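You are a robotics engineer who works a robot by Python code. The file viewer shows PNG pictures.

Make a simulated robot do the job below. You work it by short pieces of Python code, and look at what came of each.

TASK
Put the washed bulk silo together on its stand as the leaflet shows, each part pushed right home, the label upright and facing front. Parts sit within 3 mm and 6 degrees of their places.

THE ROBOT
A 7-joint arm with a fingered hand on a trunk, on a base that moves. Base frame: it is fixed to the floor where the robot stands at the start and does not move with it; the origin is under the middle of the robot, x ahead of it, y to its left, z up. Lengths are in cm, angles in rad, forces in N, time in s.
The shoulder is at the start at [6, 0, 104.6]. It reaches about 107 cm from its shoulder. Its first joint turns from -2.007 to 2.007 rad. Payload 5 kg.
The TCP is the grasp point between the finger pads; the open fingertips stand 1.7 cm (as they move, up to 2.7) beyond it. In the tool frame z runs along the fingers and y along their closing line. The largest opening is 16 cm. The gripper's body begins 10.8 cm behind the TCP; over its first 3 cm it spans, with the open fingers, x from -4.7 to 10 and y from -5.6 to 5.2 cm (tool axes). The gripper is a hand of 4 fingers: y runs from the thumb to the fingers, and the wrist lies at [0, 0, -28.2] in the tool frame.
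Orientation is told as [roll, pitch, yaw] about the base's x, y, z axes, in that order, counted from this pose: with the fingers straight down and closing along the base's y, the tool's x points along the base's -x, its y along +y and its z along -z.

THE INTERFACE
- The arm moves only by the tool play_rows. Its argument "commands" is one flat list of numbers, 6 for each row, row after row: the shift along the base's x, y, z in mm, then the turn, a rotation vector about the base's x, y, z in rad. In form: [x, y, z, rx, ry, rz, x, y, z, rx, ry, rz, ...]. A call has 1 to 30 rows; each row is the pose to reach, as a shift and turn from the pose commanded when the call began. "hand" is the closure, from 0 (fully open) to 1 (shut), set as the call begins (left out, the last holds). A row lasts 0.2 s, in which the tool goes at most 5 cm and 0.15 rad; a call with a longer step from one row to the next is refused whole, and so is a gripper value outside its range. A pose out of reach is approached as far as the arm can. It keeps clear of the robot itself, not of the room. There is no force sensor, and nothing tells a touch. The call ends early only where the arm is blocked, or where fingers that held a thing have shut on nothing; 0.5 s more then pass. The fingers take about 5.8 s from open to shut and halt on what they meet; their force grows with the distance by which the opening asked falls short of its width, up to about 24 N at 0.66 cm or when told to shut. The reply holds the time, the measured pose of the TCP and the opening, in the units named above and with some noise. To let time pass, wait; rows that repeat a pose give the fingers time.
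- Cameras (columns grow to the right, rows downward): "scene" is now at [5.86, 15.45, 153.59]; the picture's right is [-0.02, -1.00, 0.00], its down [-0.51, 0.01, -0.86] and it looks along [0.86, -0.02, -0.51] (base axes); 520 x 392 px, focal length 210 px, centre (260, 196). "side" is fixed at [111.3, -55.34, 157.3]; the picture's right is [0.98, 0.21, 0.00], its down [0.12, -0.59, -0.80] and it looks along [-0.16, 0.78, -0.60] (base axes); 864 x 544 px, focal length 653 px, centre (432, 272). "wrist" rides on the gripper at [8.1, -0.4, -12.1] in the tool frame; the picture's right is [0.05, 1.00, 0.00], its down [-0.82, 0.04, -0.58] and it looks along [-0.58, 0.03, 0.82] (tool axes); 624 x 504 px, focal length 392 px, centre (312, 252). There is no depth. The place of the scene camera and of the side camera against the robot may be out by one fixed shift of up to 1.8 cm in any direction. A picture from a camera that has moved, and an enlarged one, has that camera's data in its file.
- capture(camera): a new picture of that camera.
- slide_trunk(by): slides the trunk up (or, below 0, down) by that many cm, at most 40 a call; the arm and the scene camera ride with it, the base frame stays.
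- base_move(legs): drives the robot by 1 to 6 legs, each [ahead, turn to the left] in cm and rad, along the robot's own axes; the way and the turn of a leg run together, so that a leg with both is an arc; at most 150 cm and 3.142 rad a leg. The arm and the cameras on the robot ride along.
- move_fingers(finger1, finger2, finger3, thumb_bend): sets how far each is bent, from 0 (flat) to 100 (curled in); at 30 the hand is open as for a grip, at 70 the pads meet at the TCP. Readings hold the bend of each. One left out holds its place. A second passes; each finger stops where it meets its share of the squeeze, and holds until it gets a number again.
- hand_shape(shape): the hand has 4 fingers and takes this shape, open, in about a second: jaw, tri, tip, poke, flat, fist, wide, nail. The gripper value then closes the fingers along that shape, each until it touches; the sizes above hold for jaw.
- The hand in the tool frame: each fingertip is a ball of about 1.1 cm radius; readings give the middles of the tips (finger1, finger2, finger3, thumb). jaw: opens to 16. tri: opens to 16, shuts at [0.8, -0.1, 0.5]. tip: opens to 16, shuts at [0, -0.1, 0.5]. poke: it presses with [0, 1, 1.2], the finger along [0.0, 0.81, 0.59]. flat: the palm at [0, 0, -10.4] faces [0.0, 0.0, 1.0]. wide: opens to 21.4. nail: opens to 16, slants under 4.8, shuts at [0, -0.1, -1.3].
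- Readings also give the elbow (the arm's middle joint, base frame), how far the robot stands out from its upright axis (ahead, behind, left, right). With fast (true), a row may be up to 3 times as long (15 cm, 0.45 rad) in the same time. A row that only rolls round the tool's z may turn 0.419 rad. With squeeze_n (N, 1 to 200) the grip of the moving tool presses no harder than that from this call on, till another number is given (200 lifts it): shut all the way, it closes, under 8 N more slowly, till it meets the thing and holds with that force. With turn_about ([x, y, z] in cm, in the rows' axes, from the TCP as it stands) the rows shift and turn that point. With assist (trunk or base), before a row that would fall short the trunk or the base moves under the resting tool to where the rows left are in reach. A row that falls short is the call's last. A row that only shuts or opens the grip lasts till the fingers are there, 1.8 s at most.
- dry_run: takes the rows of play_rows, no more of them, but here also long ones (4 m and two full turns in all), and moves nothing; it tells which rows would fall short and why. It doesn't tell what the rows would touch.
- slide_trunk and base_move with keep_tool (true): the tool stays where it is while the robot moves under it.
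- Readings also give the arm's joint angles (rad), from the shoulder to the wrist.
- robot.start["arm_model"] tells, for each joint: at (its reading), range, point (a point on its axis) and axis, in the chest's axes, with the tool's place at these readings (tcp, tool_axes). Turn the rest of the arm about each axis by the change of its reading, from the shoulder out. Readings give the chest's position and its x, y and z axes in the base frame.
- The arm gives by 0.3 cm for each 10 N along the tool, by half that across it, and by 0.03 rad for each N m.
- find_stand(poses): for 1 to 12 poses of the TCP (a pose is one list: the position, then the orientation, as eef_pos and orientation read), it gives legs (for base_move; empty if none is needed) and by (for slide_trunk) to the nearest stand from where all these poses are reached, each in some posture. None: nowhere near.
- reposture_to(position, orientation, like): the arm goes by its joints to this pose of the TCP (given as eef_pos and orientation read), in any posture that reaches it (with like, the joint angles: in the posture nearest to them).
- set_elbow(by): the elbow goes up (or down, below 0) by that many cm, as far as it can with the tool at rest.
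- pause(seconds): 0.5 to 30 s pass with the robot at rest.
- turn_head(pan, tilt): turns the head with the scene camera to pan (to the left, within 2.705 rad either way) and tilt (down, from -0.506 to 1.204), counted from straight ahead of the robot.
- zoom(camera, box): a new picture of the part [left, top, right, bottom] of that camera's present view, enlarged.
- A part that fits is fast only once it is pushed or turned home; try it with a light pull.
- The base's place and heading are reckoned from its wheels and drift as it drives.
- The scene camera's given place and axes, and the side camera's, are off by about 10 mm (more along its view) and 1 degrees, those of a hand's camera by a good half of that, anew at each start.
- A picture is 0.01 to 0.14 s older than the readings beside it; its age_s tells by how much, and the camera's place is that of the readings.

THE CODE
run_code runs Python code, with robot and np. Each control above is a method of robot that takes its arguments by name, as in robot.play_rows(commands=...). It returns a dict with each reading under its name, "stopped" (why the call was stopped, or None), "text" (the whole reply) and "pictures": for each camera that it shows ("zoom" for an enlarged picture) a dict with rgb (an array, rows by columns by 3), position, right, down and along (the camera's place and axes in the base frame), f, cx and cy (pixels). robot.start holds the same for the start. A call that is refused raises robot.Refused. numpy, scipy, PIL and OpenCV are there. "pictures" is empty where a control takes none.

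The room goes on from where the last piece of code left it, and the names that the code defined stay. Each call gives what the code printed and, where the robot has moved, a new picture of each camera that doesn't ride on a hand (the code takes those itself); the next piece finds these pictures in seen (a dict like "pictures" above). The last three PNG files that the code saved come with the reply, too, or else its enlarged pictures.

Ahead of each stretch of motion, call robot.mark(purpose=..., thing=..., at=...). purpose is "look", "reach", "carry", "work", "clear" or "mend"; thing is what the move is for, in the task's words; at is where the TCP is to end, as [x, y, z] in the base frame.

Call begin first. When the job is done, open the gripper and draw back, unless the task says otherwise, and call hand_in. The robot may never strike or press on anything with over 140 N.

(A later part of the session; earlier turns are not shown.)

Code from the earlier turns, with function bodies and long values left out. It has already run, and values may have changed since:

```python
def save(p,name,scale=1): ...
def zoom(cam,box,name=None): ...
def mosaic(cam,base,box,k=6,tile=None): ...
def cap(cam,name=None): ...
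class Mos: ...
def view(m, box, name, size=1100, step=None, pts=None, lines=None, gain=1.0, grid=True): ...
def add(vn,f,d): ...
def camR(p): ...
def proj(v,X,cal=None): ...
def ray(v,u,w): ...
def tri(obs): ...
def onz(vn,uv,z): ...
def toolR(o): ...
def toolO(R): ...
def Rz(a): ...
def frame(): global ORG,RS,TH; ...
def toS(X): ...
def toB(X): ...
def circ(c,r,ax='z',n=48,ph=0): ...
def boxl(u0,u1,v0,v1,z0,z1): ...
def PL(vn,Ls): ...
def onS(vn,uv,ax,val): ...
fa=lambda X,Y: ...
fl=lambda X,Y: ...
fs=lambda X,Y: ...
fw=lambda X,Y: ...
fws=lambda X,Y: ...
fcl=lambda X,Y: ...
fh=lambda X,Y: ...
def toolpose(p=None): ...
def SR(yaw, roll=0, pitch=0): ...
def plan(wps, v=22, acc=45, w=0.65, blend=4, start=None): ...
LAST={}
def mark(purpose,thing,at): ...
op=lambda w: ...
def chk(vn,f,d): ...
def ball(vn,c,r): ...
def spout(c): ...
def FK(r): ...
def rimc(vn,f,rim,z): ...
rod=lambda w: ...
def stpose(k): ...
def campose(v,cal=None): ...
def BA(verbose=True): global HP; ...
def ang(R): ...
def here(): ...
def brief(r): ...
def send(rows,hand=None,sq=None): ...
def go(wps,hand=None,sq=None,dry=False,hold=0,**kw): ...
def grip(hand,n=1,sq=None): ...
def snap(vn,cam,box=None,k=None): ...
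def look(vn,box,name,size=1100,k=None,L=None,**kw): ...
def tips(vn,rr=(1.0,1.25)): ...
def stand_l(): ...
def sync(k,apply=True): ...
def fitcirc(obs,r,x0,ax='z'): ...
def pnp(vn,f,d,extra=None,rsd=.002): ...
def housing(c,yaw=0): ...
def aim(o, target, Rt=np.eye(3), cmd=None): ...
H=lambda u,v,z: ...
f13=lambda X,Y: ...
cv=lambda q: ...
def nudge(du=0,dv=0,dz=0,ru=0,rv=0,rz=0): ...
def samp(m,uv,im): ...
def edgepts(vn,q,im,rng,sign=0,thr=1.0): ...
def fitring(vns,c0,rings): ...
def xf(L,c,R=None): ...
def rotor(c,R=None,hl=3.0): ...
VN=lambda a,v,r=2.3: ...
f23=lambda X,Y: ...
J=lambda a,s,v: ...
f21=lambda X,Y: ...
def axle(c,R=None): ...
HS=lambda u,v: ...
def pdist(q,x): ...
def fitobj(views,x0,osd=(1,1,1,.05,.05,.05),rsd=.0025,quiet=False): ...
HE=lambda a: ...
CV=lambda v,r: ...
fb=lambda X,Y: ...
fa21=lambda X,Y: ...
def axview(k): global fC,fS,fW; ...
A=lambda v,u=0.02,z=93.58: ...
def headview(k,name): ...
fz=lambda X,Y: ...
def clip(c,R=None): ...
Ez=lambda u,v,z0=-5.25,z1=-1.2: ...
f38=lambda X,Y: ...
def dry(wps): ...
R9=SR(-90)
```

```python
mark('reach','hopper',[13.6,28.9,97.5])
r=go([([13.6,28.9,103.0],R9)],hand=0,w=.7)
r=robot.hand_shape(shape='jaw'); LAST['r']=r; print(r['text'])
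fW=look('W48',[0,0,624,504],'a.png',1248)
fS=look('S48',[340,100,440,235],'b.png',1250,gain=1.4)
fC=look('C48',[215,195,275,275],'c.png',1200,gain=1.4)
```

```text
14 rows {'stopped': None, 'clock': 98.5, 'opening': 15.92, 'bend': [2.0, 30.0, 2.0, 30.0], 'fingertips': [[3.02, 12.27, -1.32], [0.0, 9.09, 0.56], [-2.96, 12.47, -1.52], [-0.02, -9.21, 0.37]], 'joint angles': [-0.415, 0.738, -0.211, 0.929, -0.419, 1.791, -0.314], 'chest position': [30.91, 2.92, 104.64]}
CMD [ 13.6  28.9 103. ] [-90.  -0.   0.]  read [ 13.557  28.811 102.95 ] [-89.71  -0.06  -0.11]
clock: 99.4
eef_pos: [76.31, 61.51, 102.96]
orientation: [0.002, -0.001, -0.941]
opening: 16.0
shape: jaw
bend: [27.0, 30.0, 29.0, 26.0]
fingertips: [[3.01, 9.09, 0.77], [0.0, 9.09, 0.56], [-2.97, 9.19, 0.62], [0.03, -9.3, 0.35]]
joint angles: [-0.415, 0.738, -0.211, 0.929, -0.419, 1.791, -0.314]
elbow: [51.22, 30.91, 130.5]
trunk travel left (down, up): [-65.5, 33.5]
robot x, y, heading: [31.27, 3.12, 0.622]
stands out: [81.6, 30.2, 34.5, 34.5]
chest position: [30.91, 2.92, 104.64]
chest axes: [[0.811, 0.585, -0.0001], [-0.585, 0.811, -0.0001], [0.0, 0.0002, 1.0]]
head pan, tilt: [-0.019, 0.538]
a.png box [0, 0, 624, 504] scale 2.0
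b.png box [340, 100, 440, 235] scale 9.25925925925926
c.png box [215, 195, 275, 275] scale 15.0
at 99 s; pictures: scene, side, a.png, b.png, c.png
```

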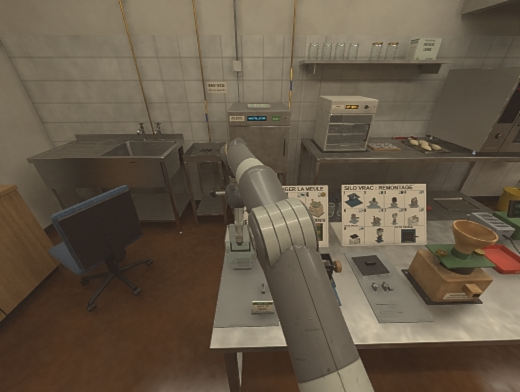

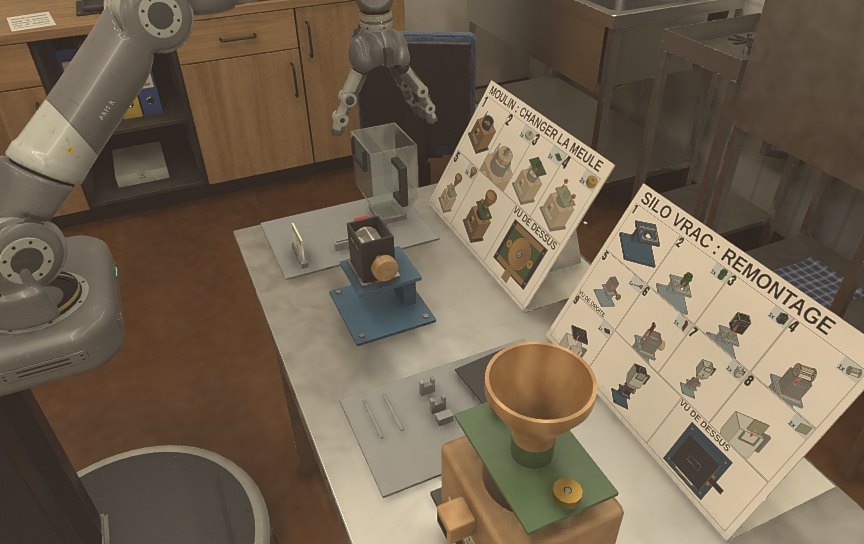

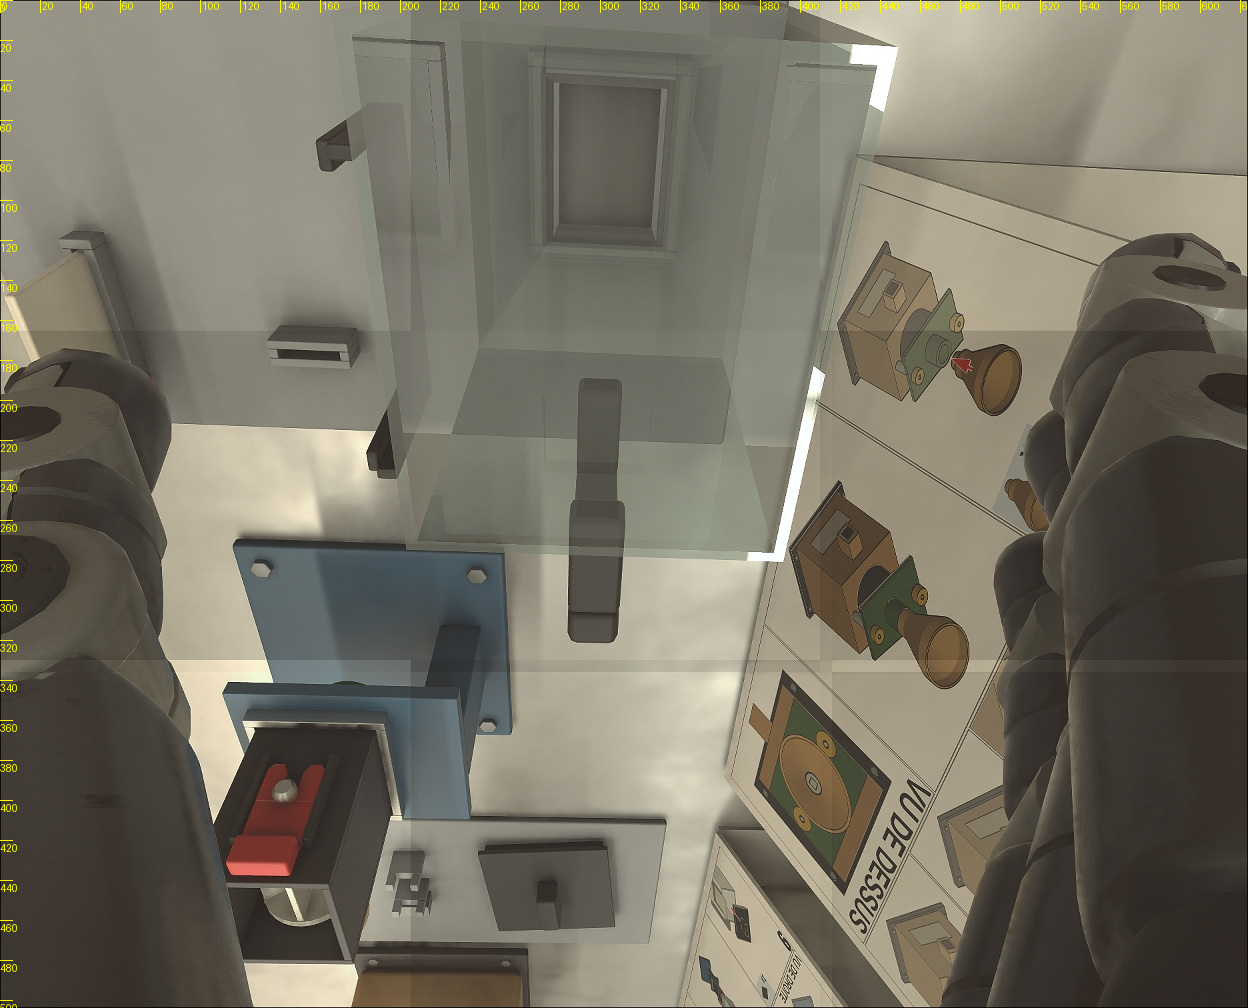

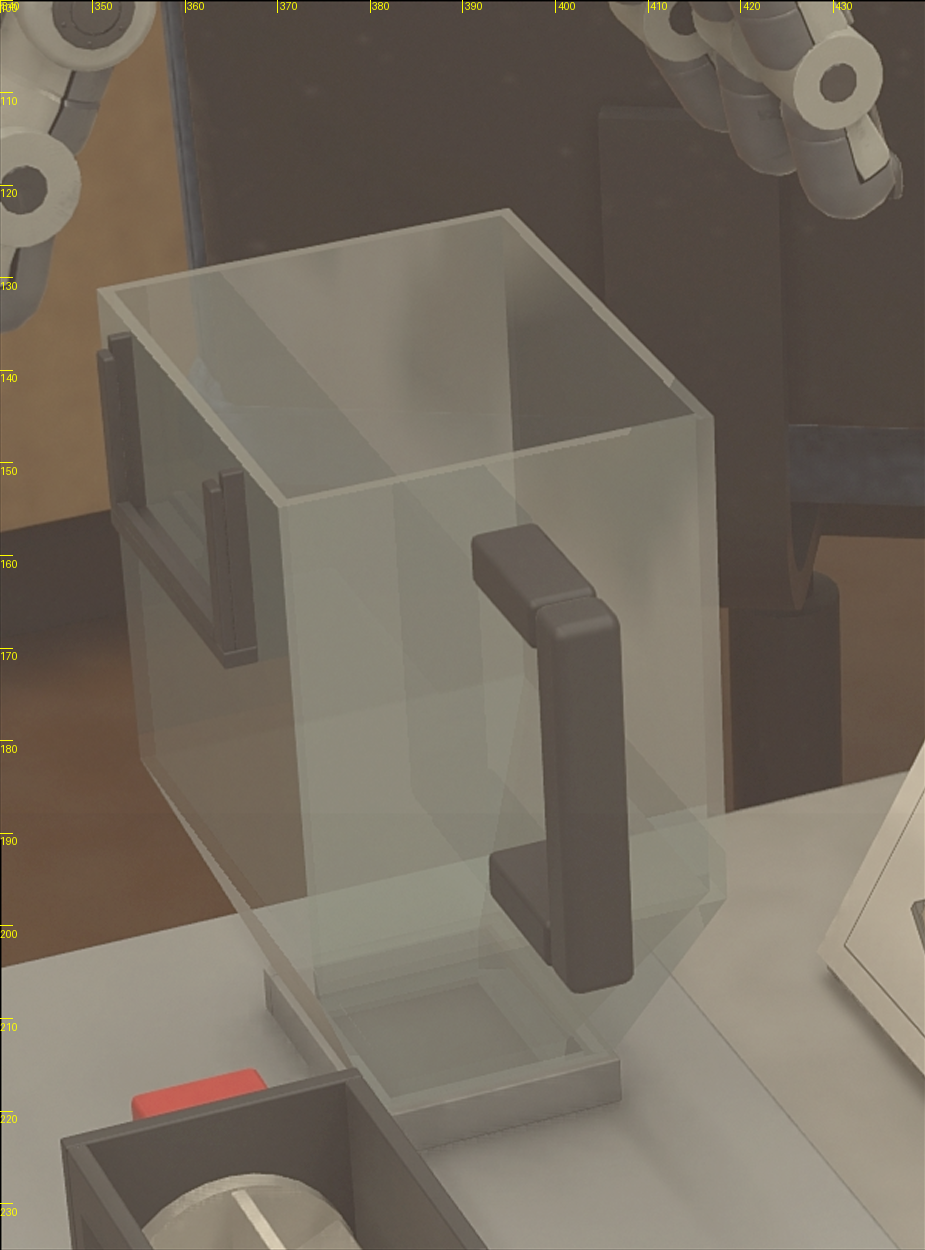

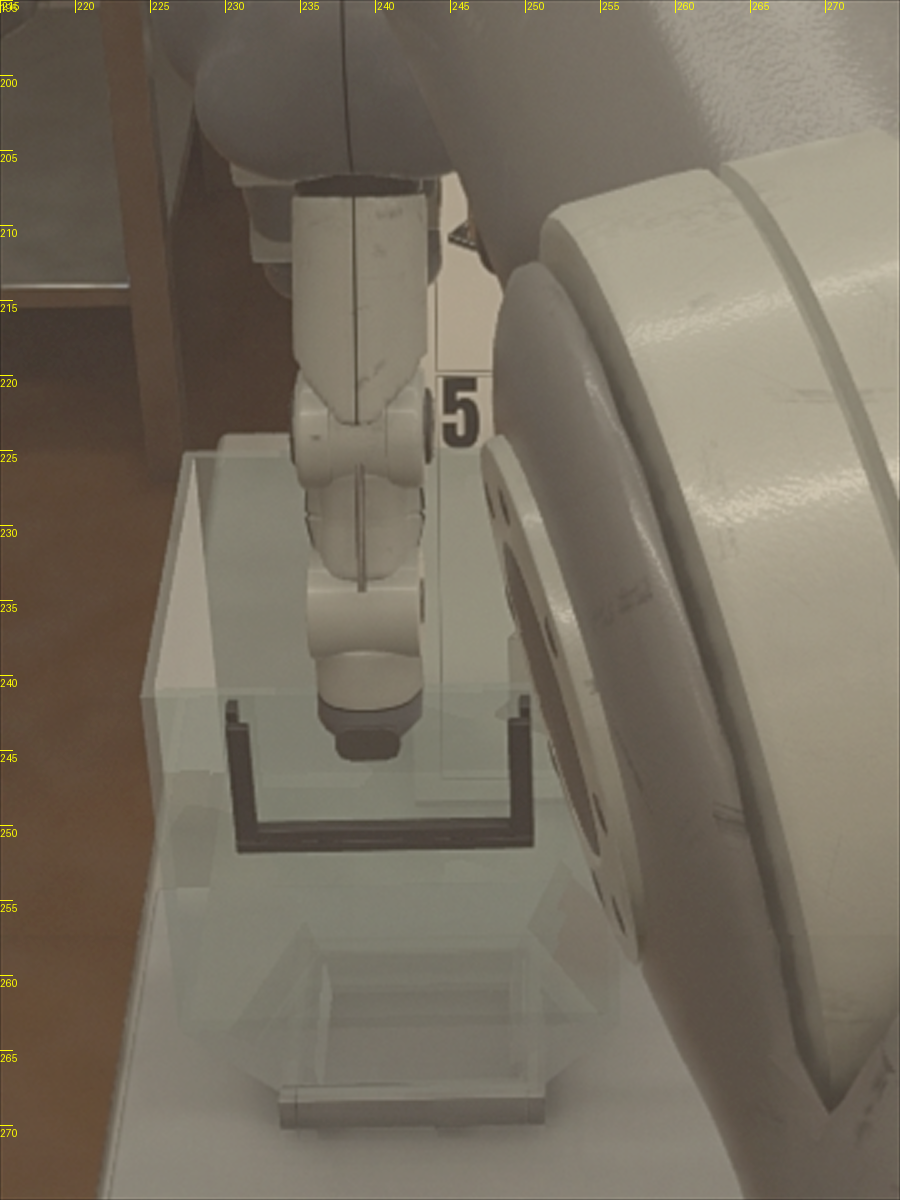

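```python
pnp('W48',fW,{'hoBL':(898,46),'hoBR':(782,562),'hoFR':(407,549),HS(1,1):(330,885),'tFL':(222,694),'tBL':(460,699)})
fS48=fS
for n,p in {'FL':(97,289),'BL':(509,208),'BR':(713,415),'FR':(278,507)}.items(): print(n,onS('S48',fS(*p),2,98.74))
print('taper start BR',onS('S48',fS(727,897),1,23.06),'FL',onS('S48',fS(142,762),1,35.05))
print('frame top BR',onS('S48',fS(620,1060),1,25.29),'bottom',onS('S48',fS(622,1100),1,25.29))
print('holder right side: top back',onS('S48',fS(244,472),0,8.5),'bottom back',onS('S48',fS(258,661),0,8.5),'bar top',onS('S48',fS(257,647),0,8.5))
v=onS('S48',fS(244,472),0,8.5)[1]
for p in [(222,477),(206,487),(219,485),(226,668)]: print(onS('S48',fS(*p),1,v))
fW2=view(snap('W48','wrist',[240,0,380,150],None),[240,0,380,150],'a.png',1200,gain=1.6)
fW3=view(snap('W48','wrist',[100,350,220,490],None),[100,350,220,490],'b.png',1000,gain=1.5)
fW4=view(snap('W48','wrist',[230,405,320,475],None),[230,405,320,475],'c.png',1080,gain=1.5)
```

```text
pnp res [-0.3  0.3  1.7 -0.6 -0.6  0.2 -0.4 -0.6  0.5  0.  -1.   0.4]
true [ 13.628  28.897 102.978] [-90.03  -0.1   -0.  ] cmd then [ 13.6  28.9 103. ] [-90.  -0.   0.]
FL [ 8.52 35.03 98.74]
BL [18.53 35.04 98.74]
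BR [18.55 23.13 98.74]
FR [ 8.53 23.11 98.74]
taper start BR [18.53 23.06 86.74] FL [ 8.54 35.05 86.61]
frame top BR [16.61 25.29 81.62] bottom [16.62 25.29 80.51]
holder right side: top back [ 8.5  25.17 98.64] bottom back [ 8.5  25.25 94.06] bar top [ 8.5  25.24 94.41]
[ 8.   25.17 98.63]
[ 7.63 25.17 98.47]
[ 7.92 25.17 98.46]
[ 7.74 25.17 94.11]
a.png box [240, 0, 380, 150] scale 8.0
b.png box [100, 350, 220, 490] scale 7.142857142857143
c.png box [230, 405, 320, 475] scale 12.0
at 99 s; pictures: a.png, b.png, c.png
```

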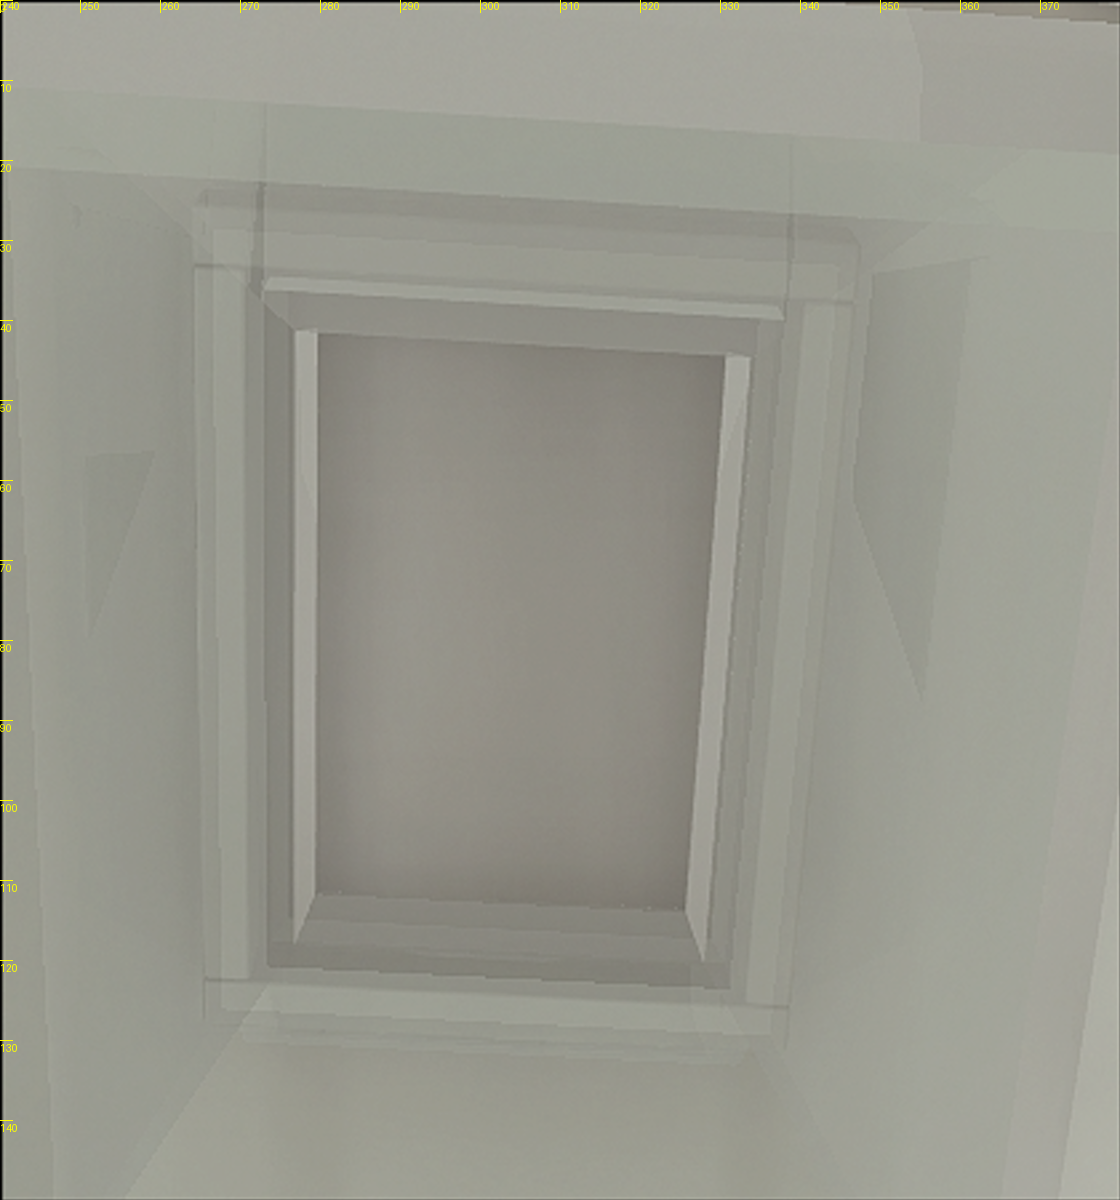

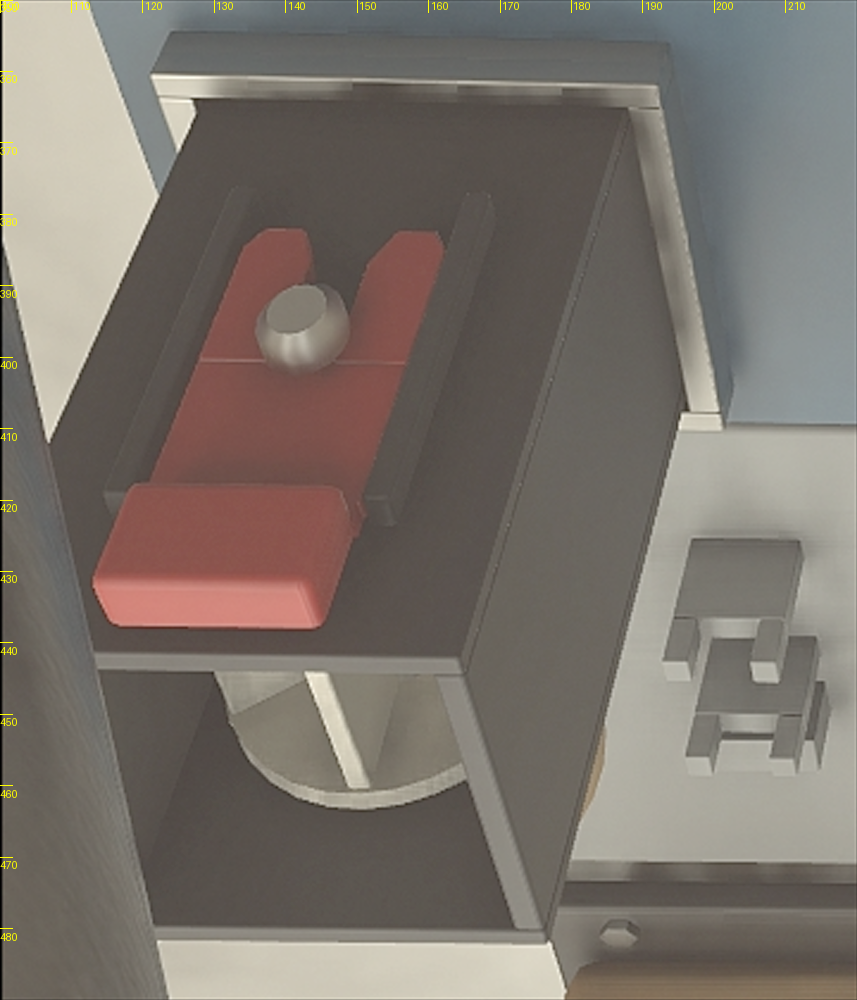

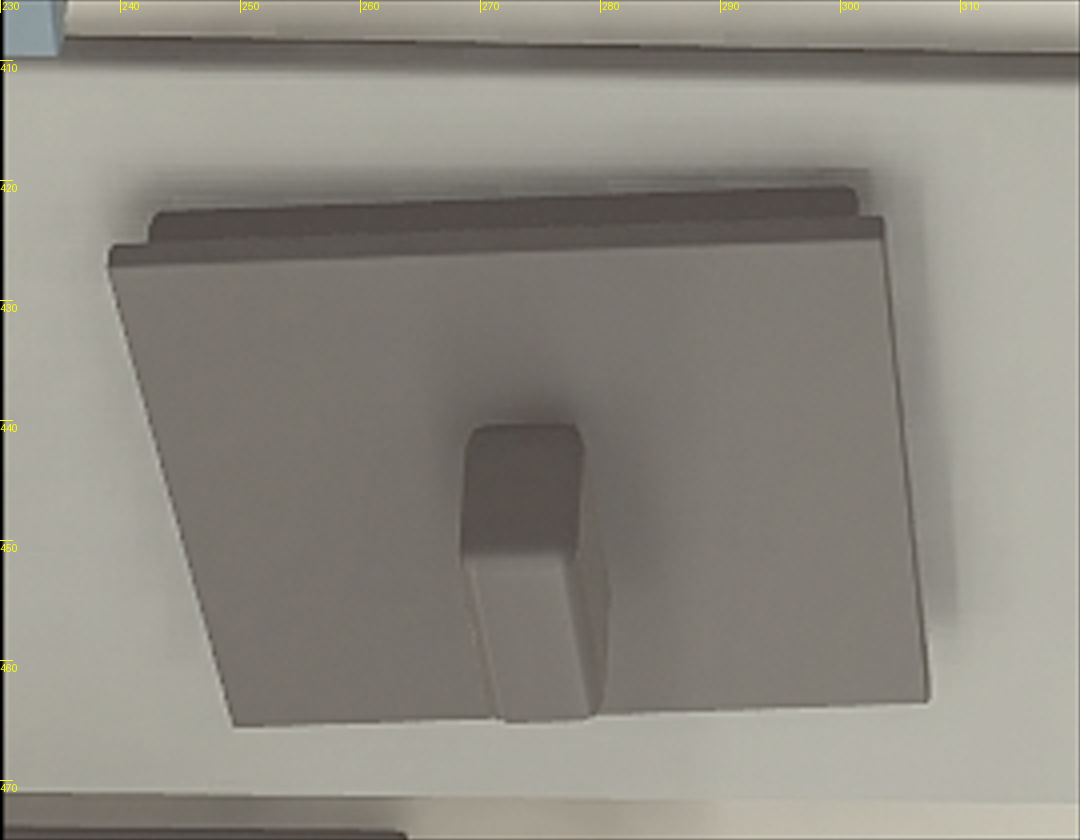

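```python
for p in [(318,334),(725,354),(317,891),(686,911)]: print('inner bottom',onS('W48',fW2(*p),2,80.5))
for p in [(295,332),(749,356),(294,941),(705,961)]: print('inner top',onS('W48',fW2(*p),2,81.75))
for p in [(265,290),(783,321),(267,966),(730,989)]: print('outer top',onS('W48',fW2(*p),2,81.75))
for p in [(194,266),(250,266),(803,302),(856,303),(204,980),(249,980),(748,1005),(789,1007)]: print('frame',onS('W48',fW2(*p),2,81.62))
r=go([([13.56,28.9,97.5],R9,14)],hand=op(12.6),hold=3)
fS=look('S49',[325,100,445,235],'b.png',1250,gain=1.4)
fW=look('W49',[0,0,624,504],'a.png',1248)
```

```text
inner bottom [11.5  31.71 80.5 ]
inner bottom [15.48 31.74 80.5 ]
inner bottom [11.51 26.39 80.5 ]
inner bottom [15.48 26.37 80.5 ]
inner top [11.35 31.89 81.75]
inner top [15.63 31.9  81.75]
inner top [11.34 26.23 81.75]
inner top [15.64 26.23 81.75]
outer top [11.07 32.22 81.75]
outer top [15.92 32.21 81.75]
outer top [11.06 25.96 81.75]
outer top [15.93 25.95 81.75]
frame [10.41 32.37 81.62]
frame [10.93 32.4  81.62]
frame [16.1  32.36 81.62]
frame [16.6  32.38 81.62]
frame [10.38 25.74 81.62]
frame [10.86 25.76 81.62]
frame [16.14 25.75 81.62]
frame [16.58 25.75 81.62]
7 rows {'stopped': None, 'clock': 101.1, 'opening': 12.57, 'bend': [39.0, 38.0, 38.0, 39.0], 'fingertips': [[2.97, 7.28, 0.67], [-0.03, 7.41, 0.51], [-2.95, 7.36, 0.61], [-0.03, -7.52, 0.4]], 'joint angles': [-0.417, 0.744, -0.195, 1.059, -0.347, 1.609, -0.239], 'chest position': [30.9, 2.91, 104.64]}
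CMD [13.56 28.9  97.5 ] [-90.  -0.   0.]  read [13.483 28.606 97.42 ] [-89.71  -0.06  -0.11]
b.png box [325, 100, 445, 235] scale 9.25925925925926
a.png box [0, 0, 624, 504] scale 2.0
at 101 s; pictures: scene, side, b.png, a.png
```

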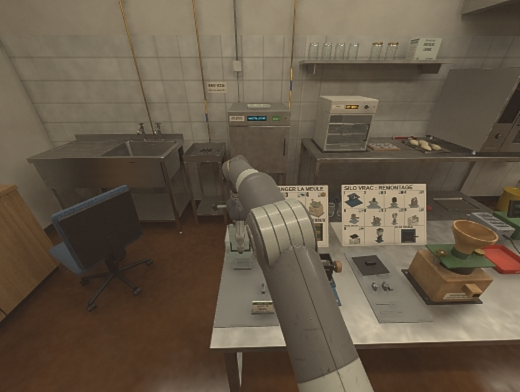

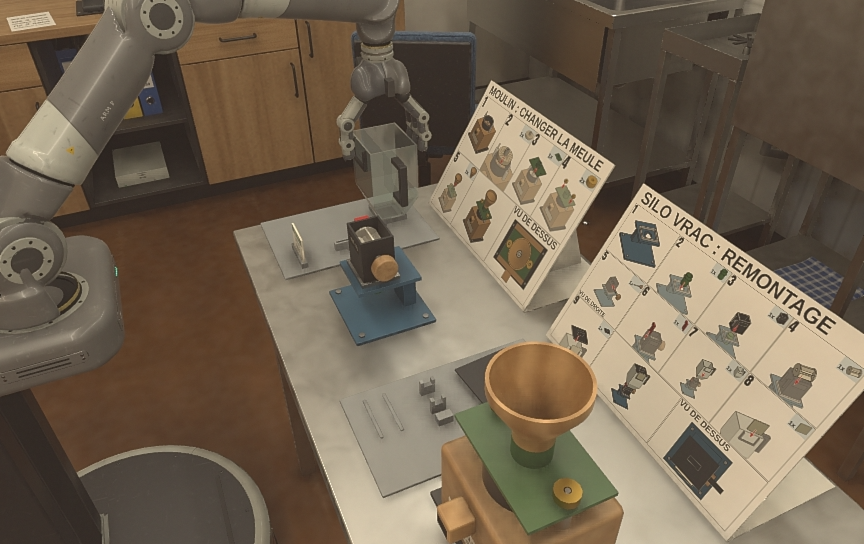

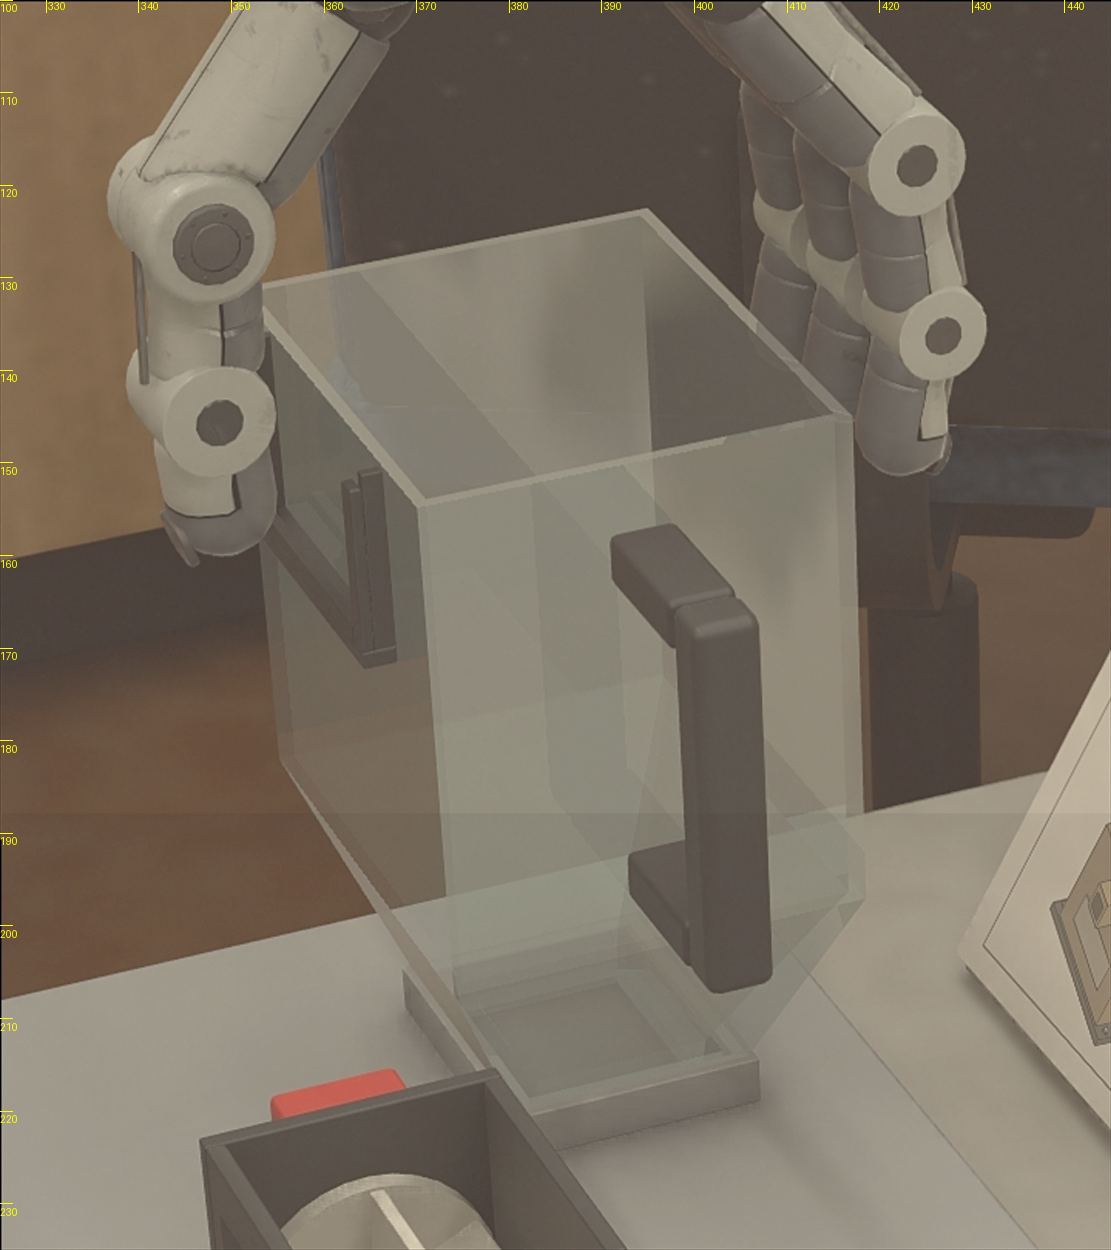

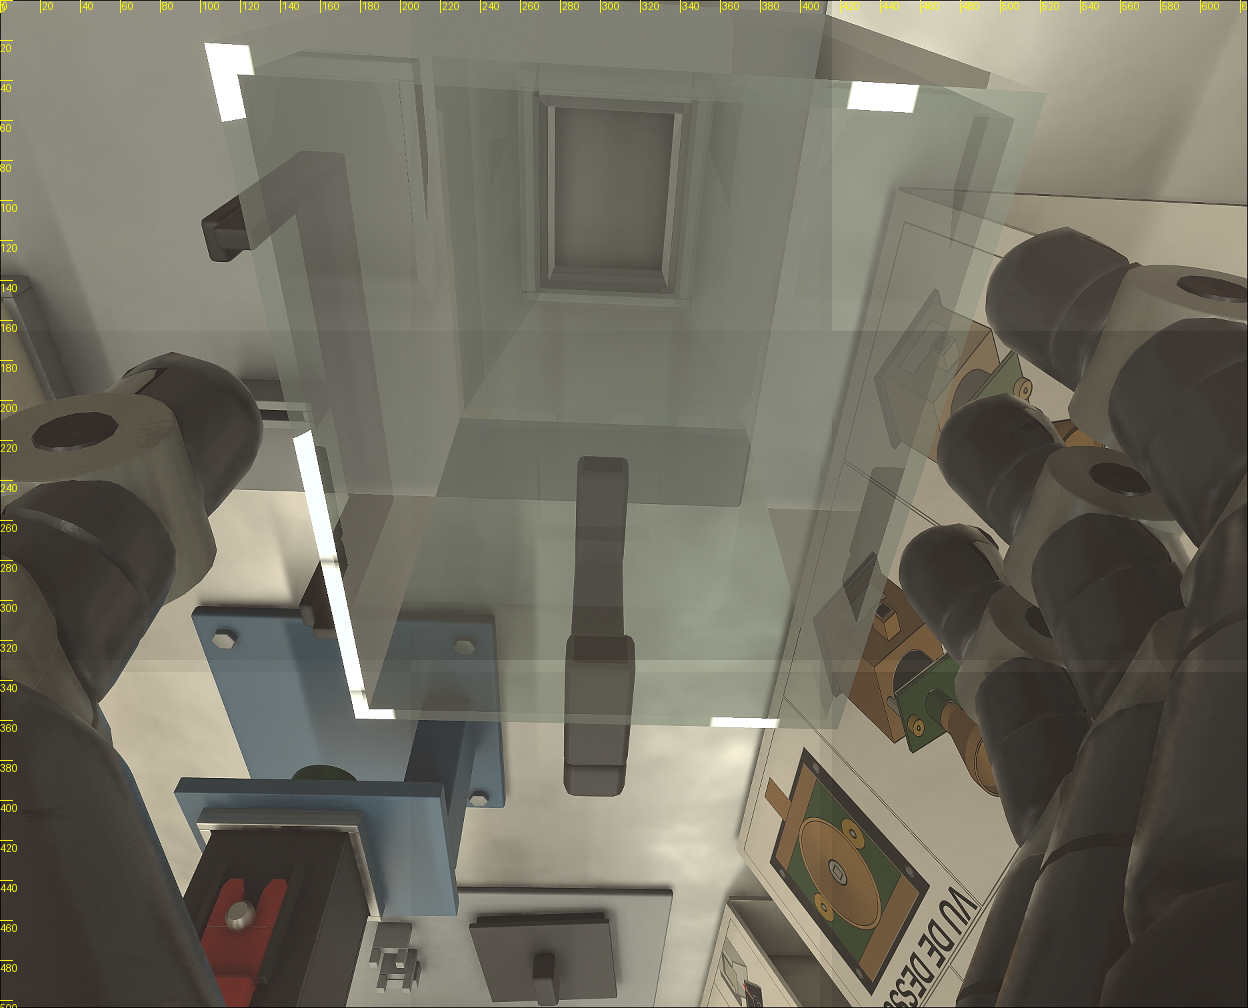

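```python
pnp('W49',fW,{'hoFL':(204,42),'hoBL':(1047,93),'hoBR':(837,729),'hoFR':(356,718),'tFL':(174,792),'tBL':(443,797)})
r=send([nudge(dz=-.4),nudge(dz=-.7)]+[nudge(dz=-.7)]*7,hand=1,sq=24)
fS=look('S50',[325,100,445,235],'b.png',1250,gain=1.4)
fW=look('W50',[0,0,624,504],'a.png',1248)
```

```text
pnp res [ 0.2  1.4  0.2 -0.9  1.3 -0.1 -1.2 -0.7 -0.2 -0.4 -1.4  0.2]
true [13.487 28.8   97.4  ] [-89.91  -0.12   0.14] cmd then [13.56 28.9  97.5 ] [-90.  -0.   0.]
9 rows {'stopped': None, 'clock': 103.2, 'opening': 9.3, 'bend': [47.0, 47.0, 47.0, 47.0], 'fingertips': [[2.95, 5.59, 0.6], [0.0, 5.6, 0.58], [-3.05, 5.57, 0.54], [0.02, -6.06, 0.4]], 'joint angles': [-0.415, 0.749, -0.194, 1.068, -0.34, 1.592, -0.232], 'chest position': [30.91, 2.92, 104.64]}
CMD [13.56 28.9  96.8 ] [-90.  -0.   0.]  read [13.487 28.714 96.83 ] [-89.71  -0.06  -0.11]
b.png box [325, 100, 445, 235] scale 9.25925925925926
a.png box [0, 0, 624, 504] scale 2.0
at 103 s; pictures: scene, side, b.png, a.png
```

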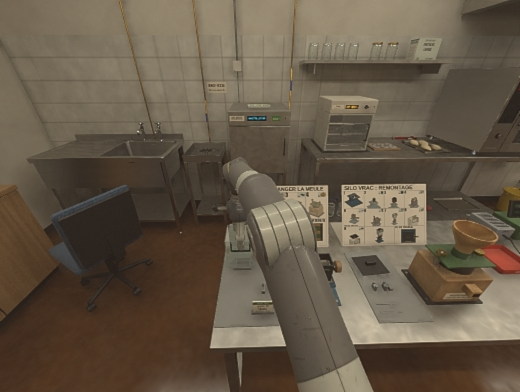

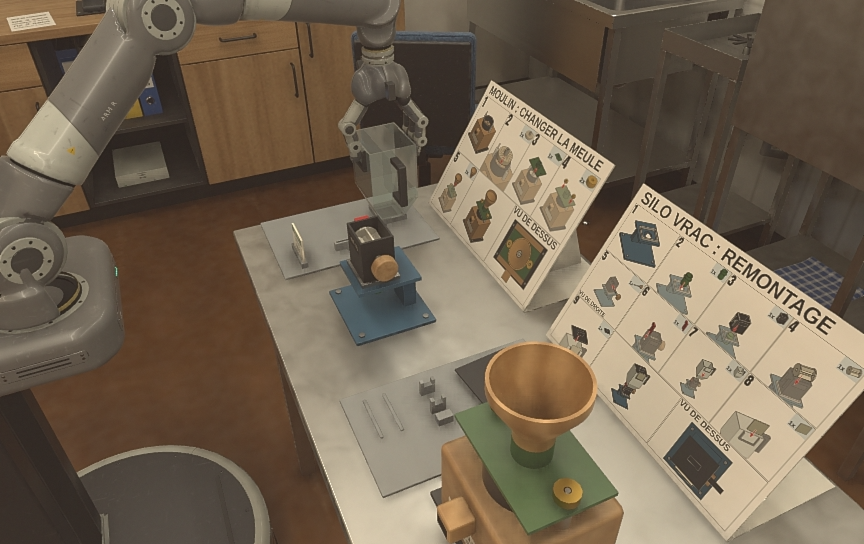

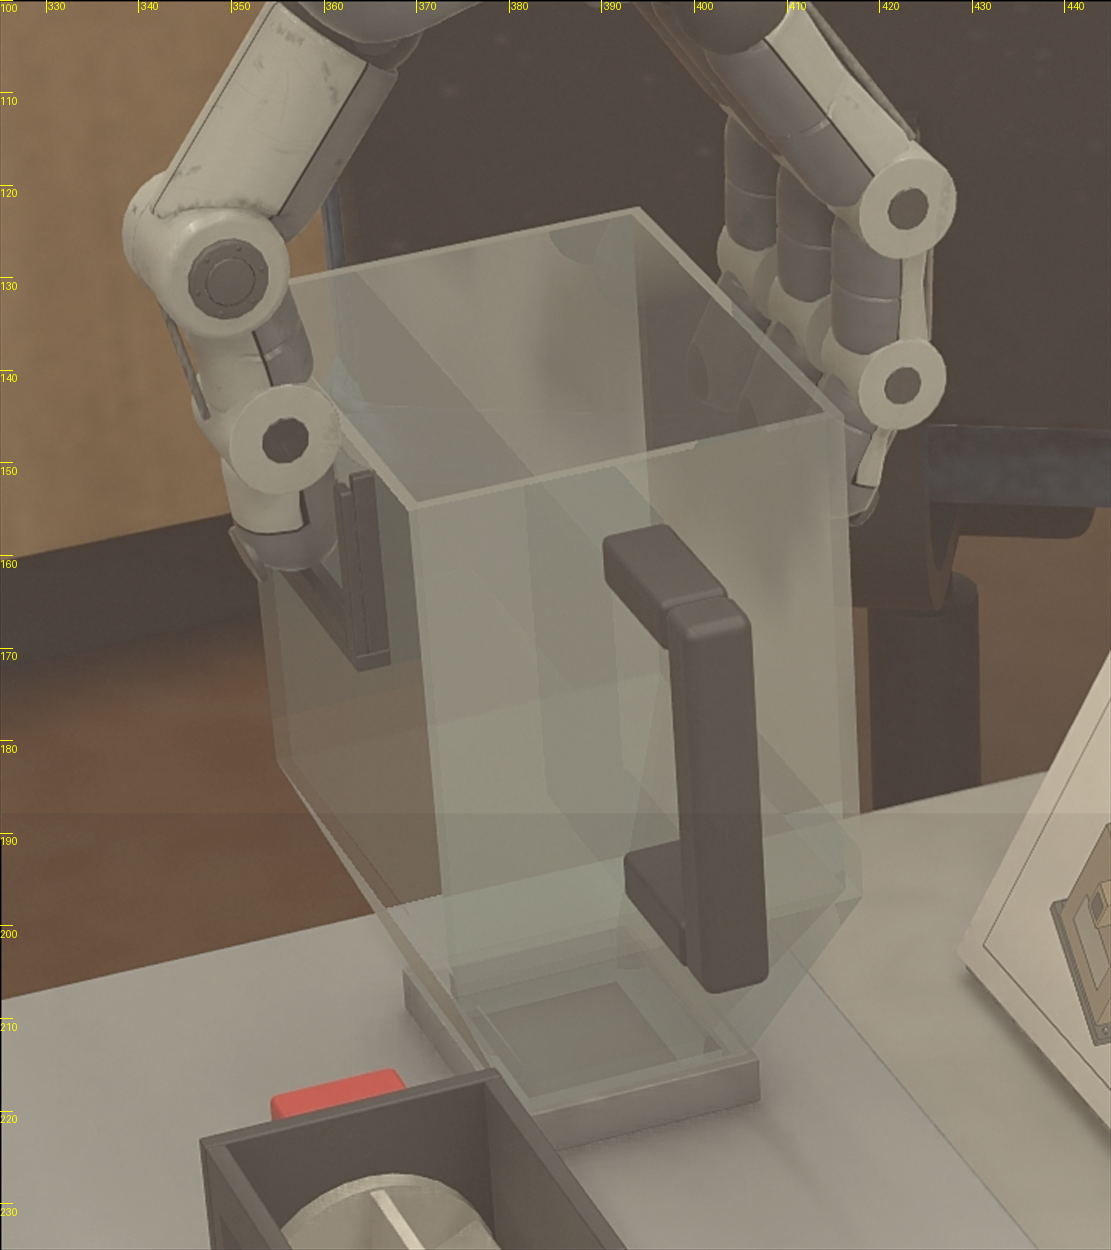

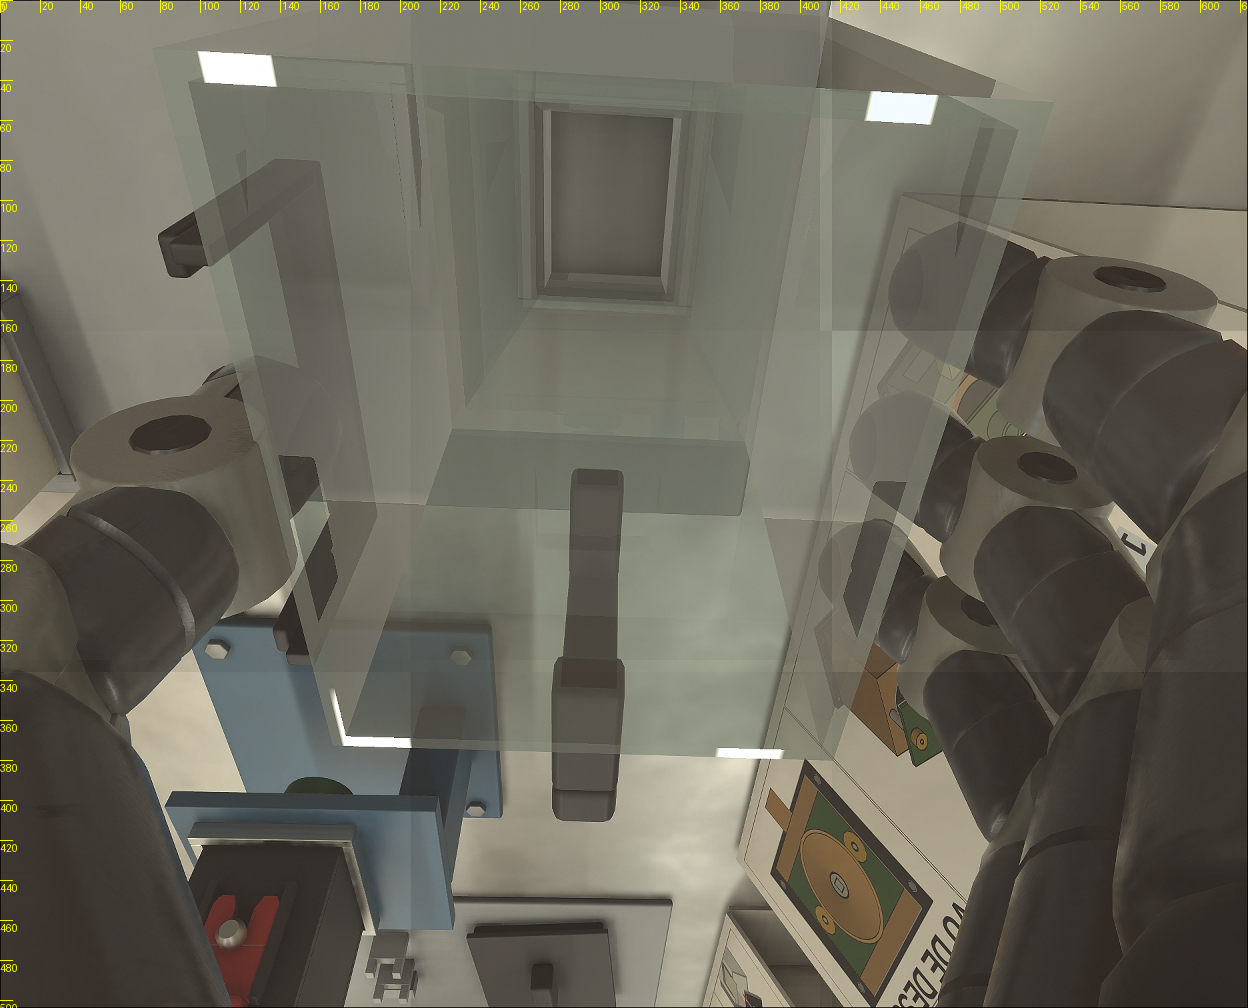

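```python
mark('carry','hopper',[0.1,-0.15,112.4])
wps=[([13.56,28.9,99.3],R9,7),([10.5,24.5,108.5],R9,20),([4,12,115.8],R9,20),([0.1,-0.15,115.8],R9,18),([0.1,-0.15,114.7],R9,6)]
go(wps,dry=True,blend=3)
r=go(wps,blend=3)
fS=look('S51',[315,90,435,260],'b.png',1360,gain=1.4)
fW=look('W51',[0,0,624,504],'a.png',1248)
fC=look('C51',[285,180,365,290],'c.png',1320,gain=1.5)
```

```text
14 every row is in reach
fingertips at the last pose, as now bent (base frame): [[85.2, 35.8, 114.1], [87.0, 33.3, 114.1], [88.7, 30.9, 114.1], [77.5, 26.5, 114.2]]
14 rows {'stopped': None, 'clock': 106.4, 'opening': 9.22, 'bend': [47.0, 47.0, 47.0, 47.0], 'fingertips': [[2.95, 5.59, 0.6], [0.0, 5.6, 0.58], [-3.05, 5.57, 0.54], [0.02, -6.06, 0.4]], 'joint angles': [-0.099, 0.236, -0.321, 1.408, -0.497, 1.82, -0.792], 'chest position': [30.92, 2.91, 104.64]}
CMD [  0.1   -0.15 114.7 ] [-90.  -0.   0.]  read [  0.031  -0.394 114.68 ] [-89.82  -0.11  -0.17]
b.png box [315, 90, 435, 260] scale 8.0
a.png box [0, 0, 624, 504] scale 2.0
c.png box [285, 180, 365, 290] scale 12.0
at 106 s; pictures: scene, side, b.png, a.png, c.png
```

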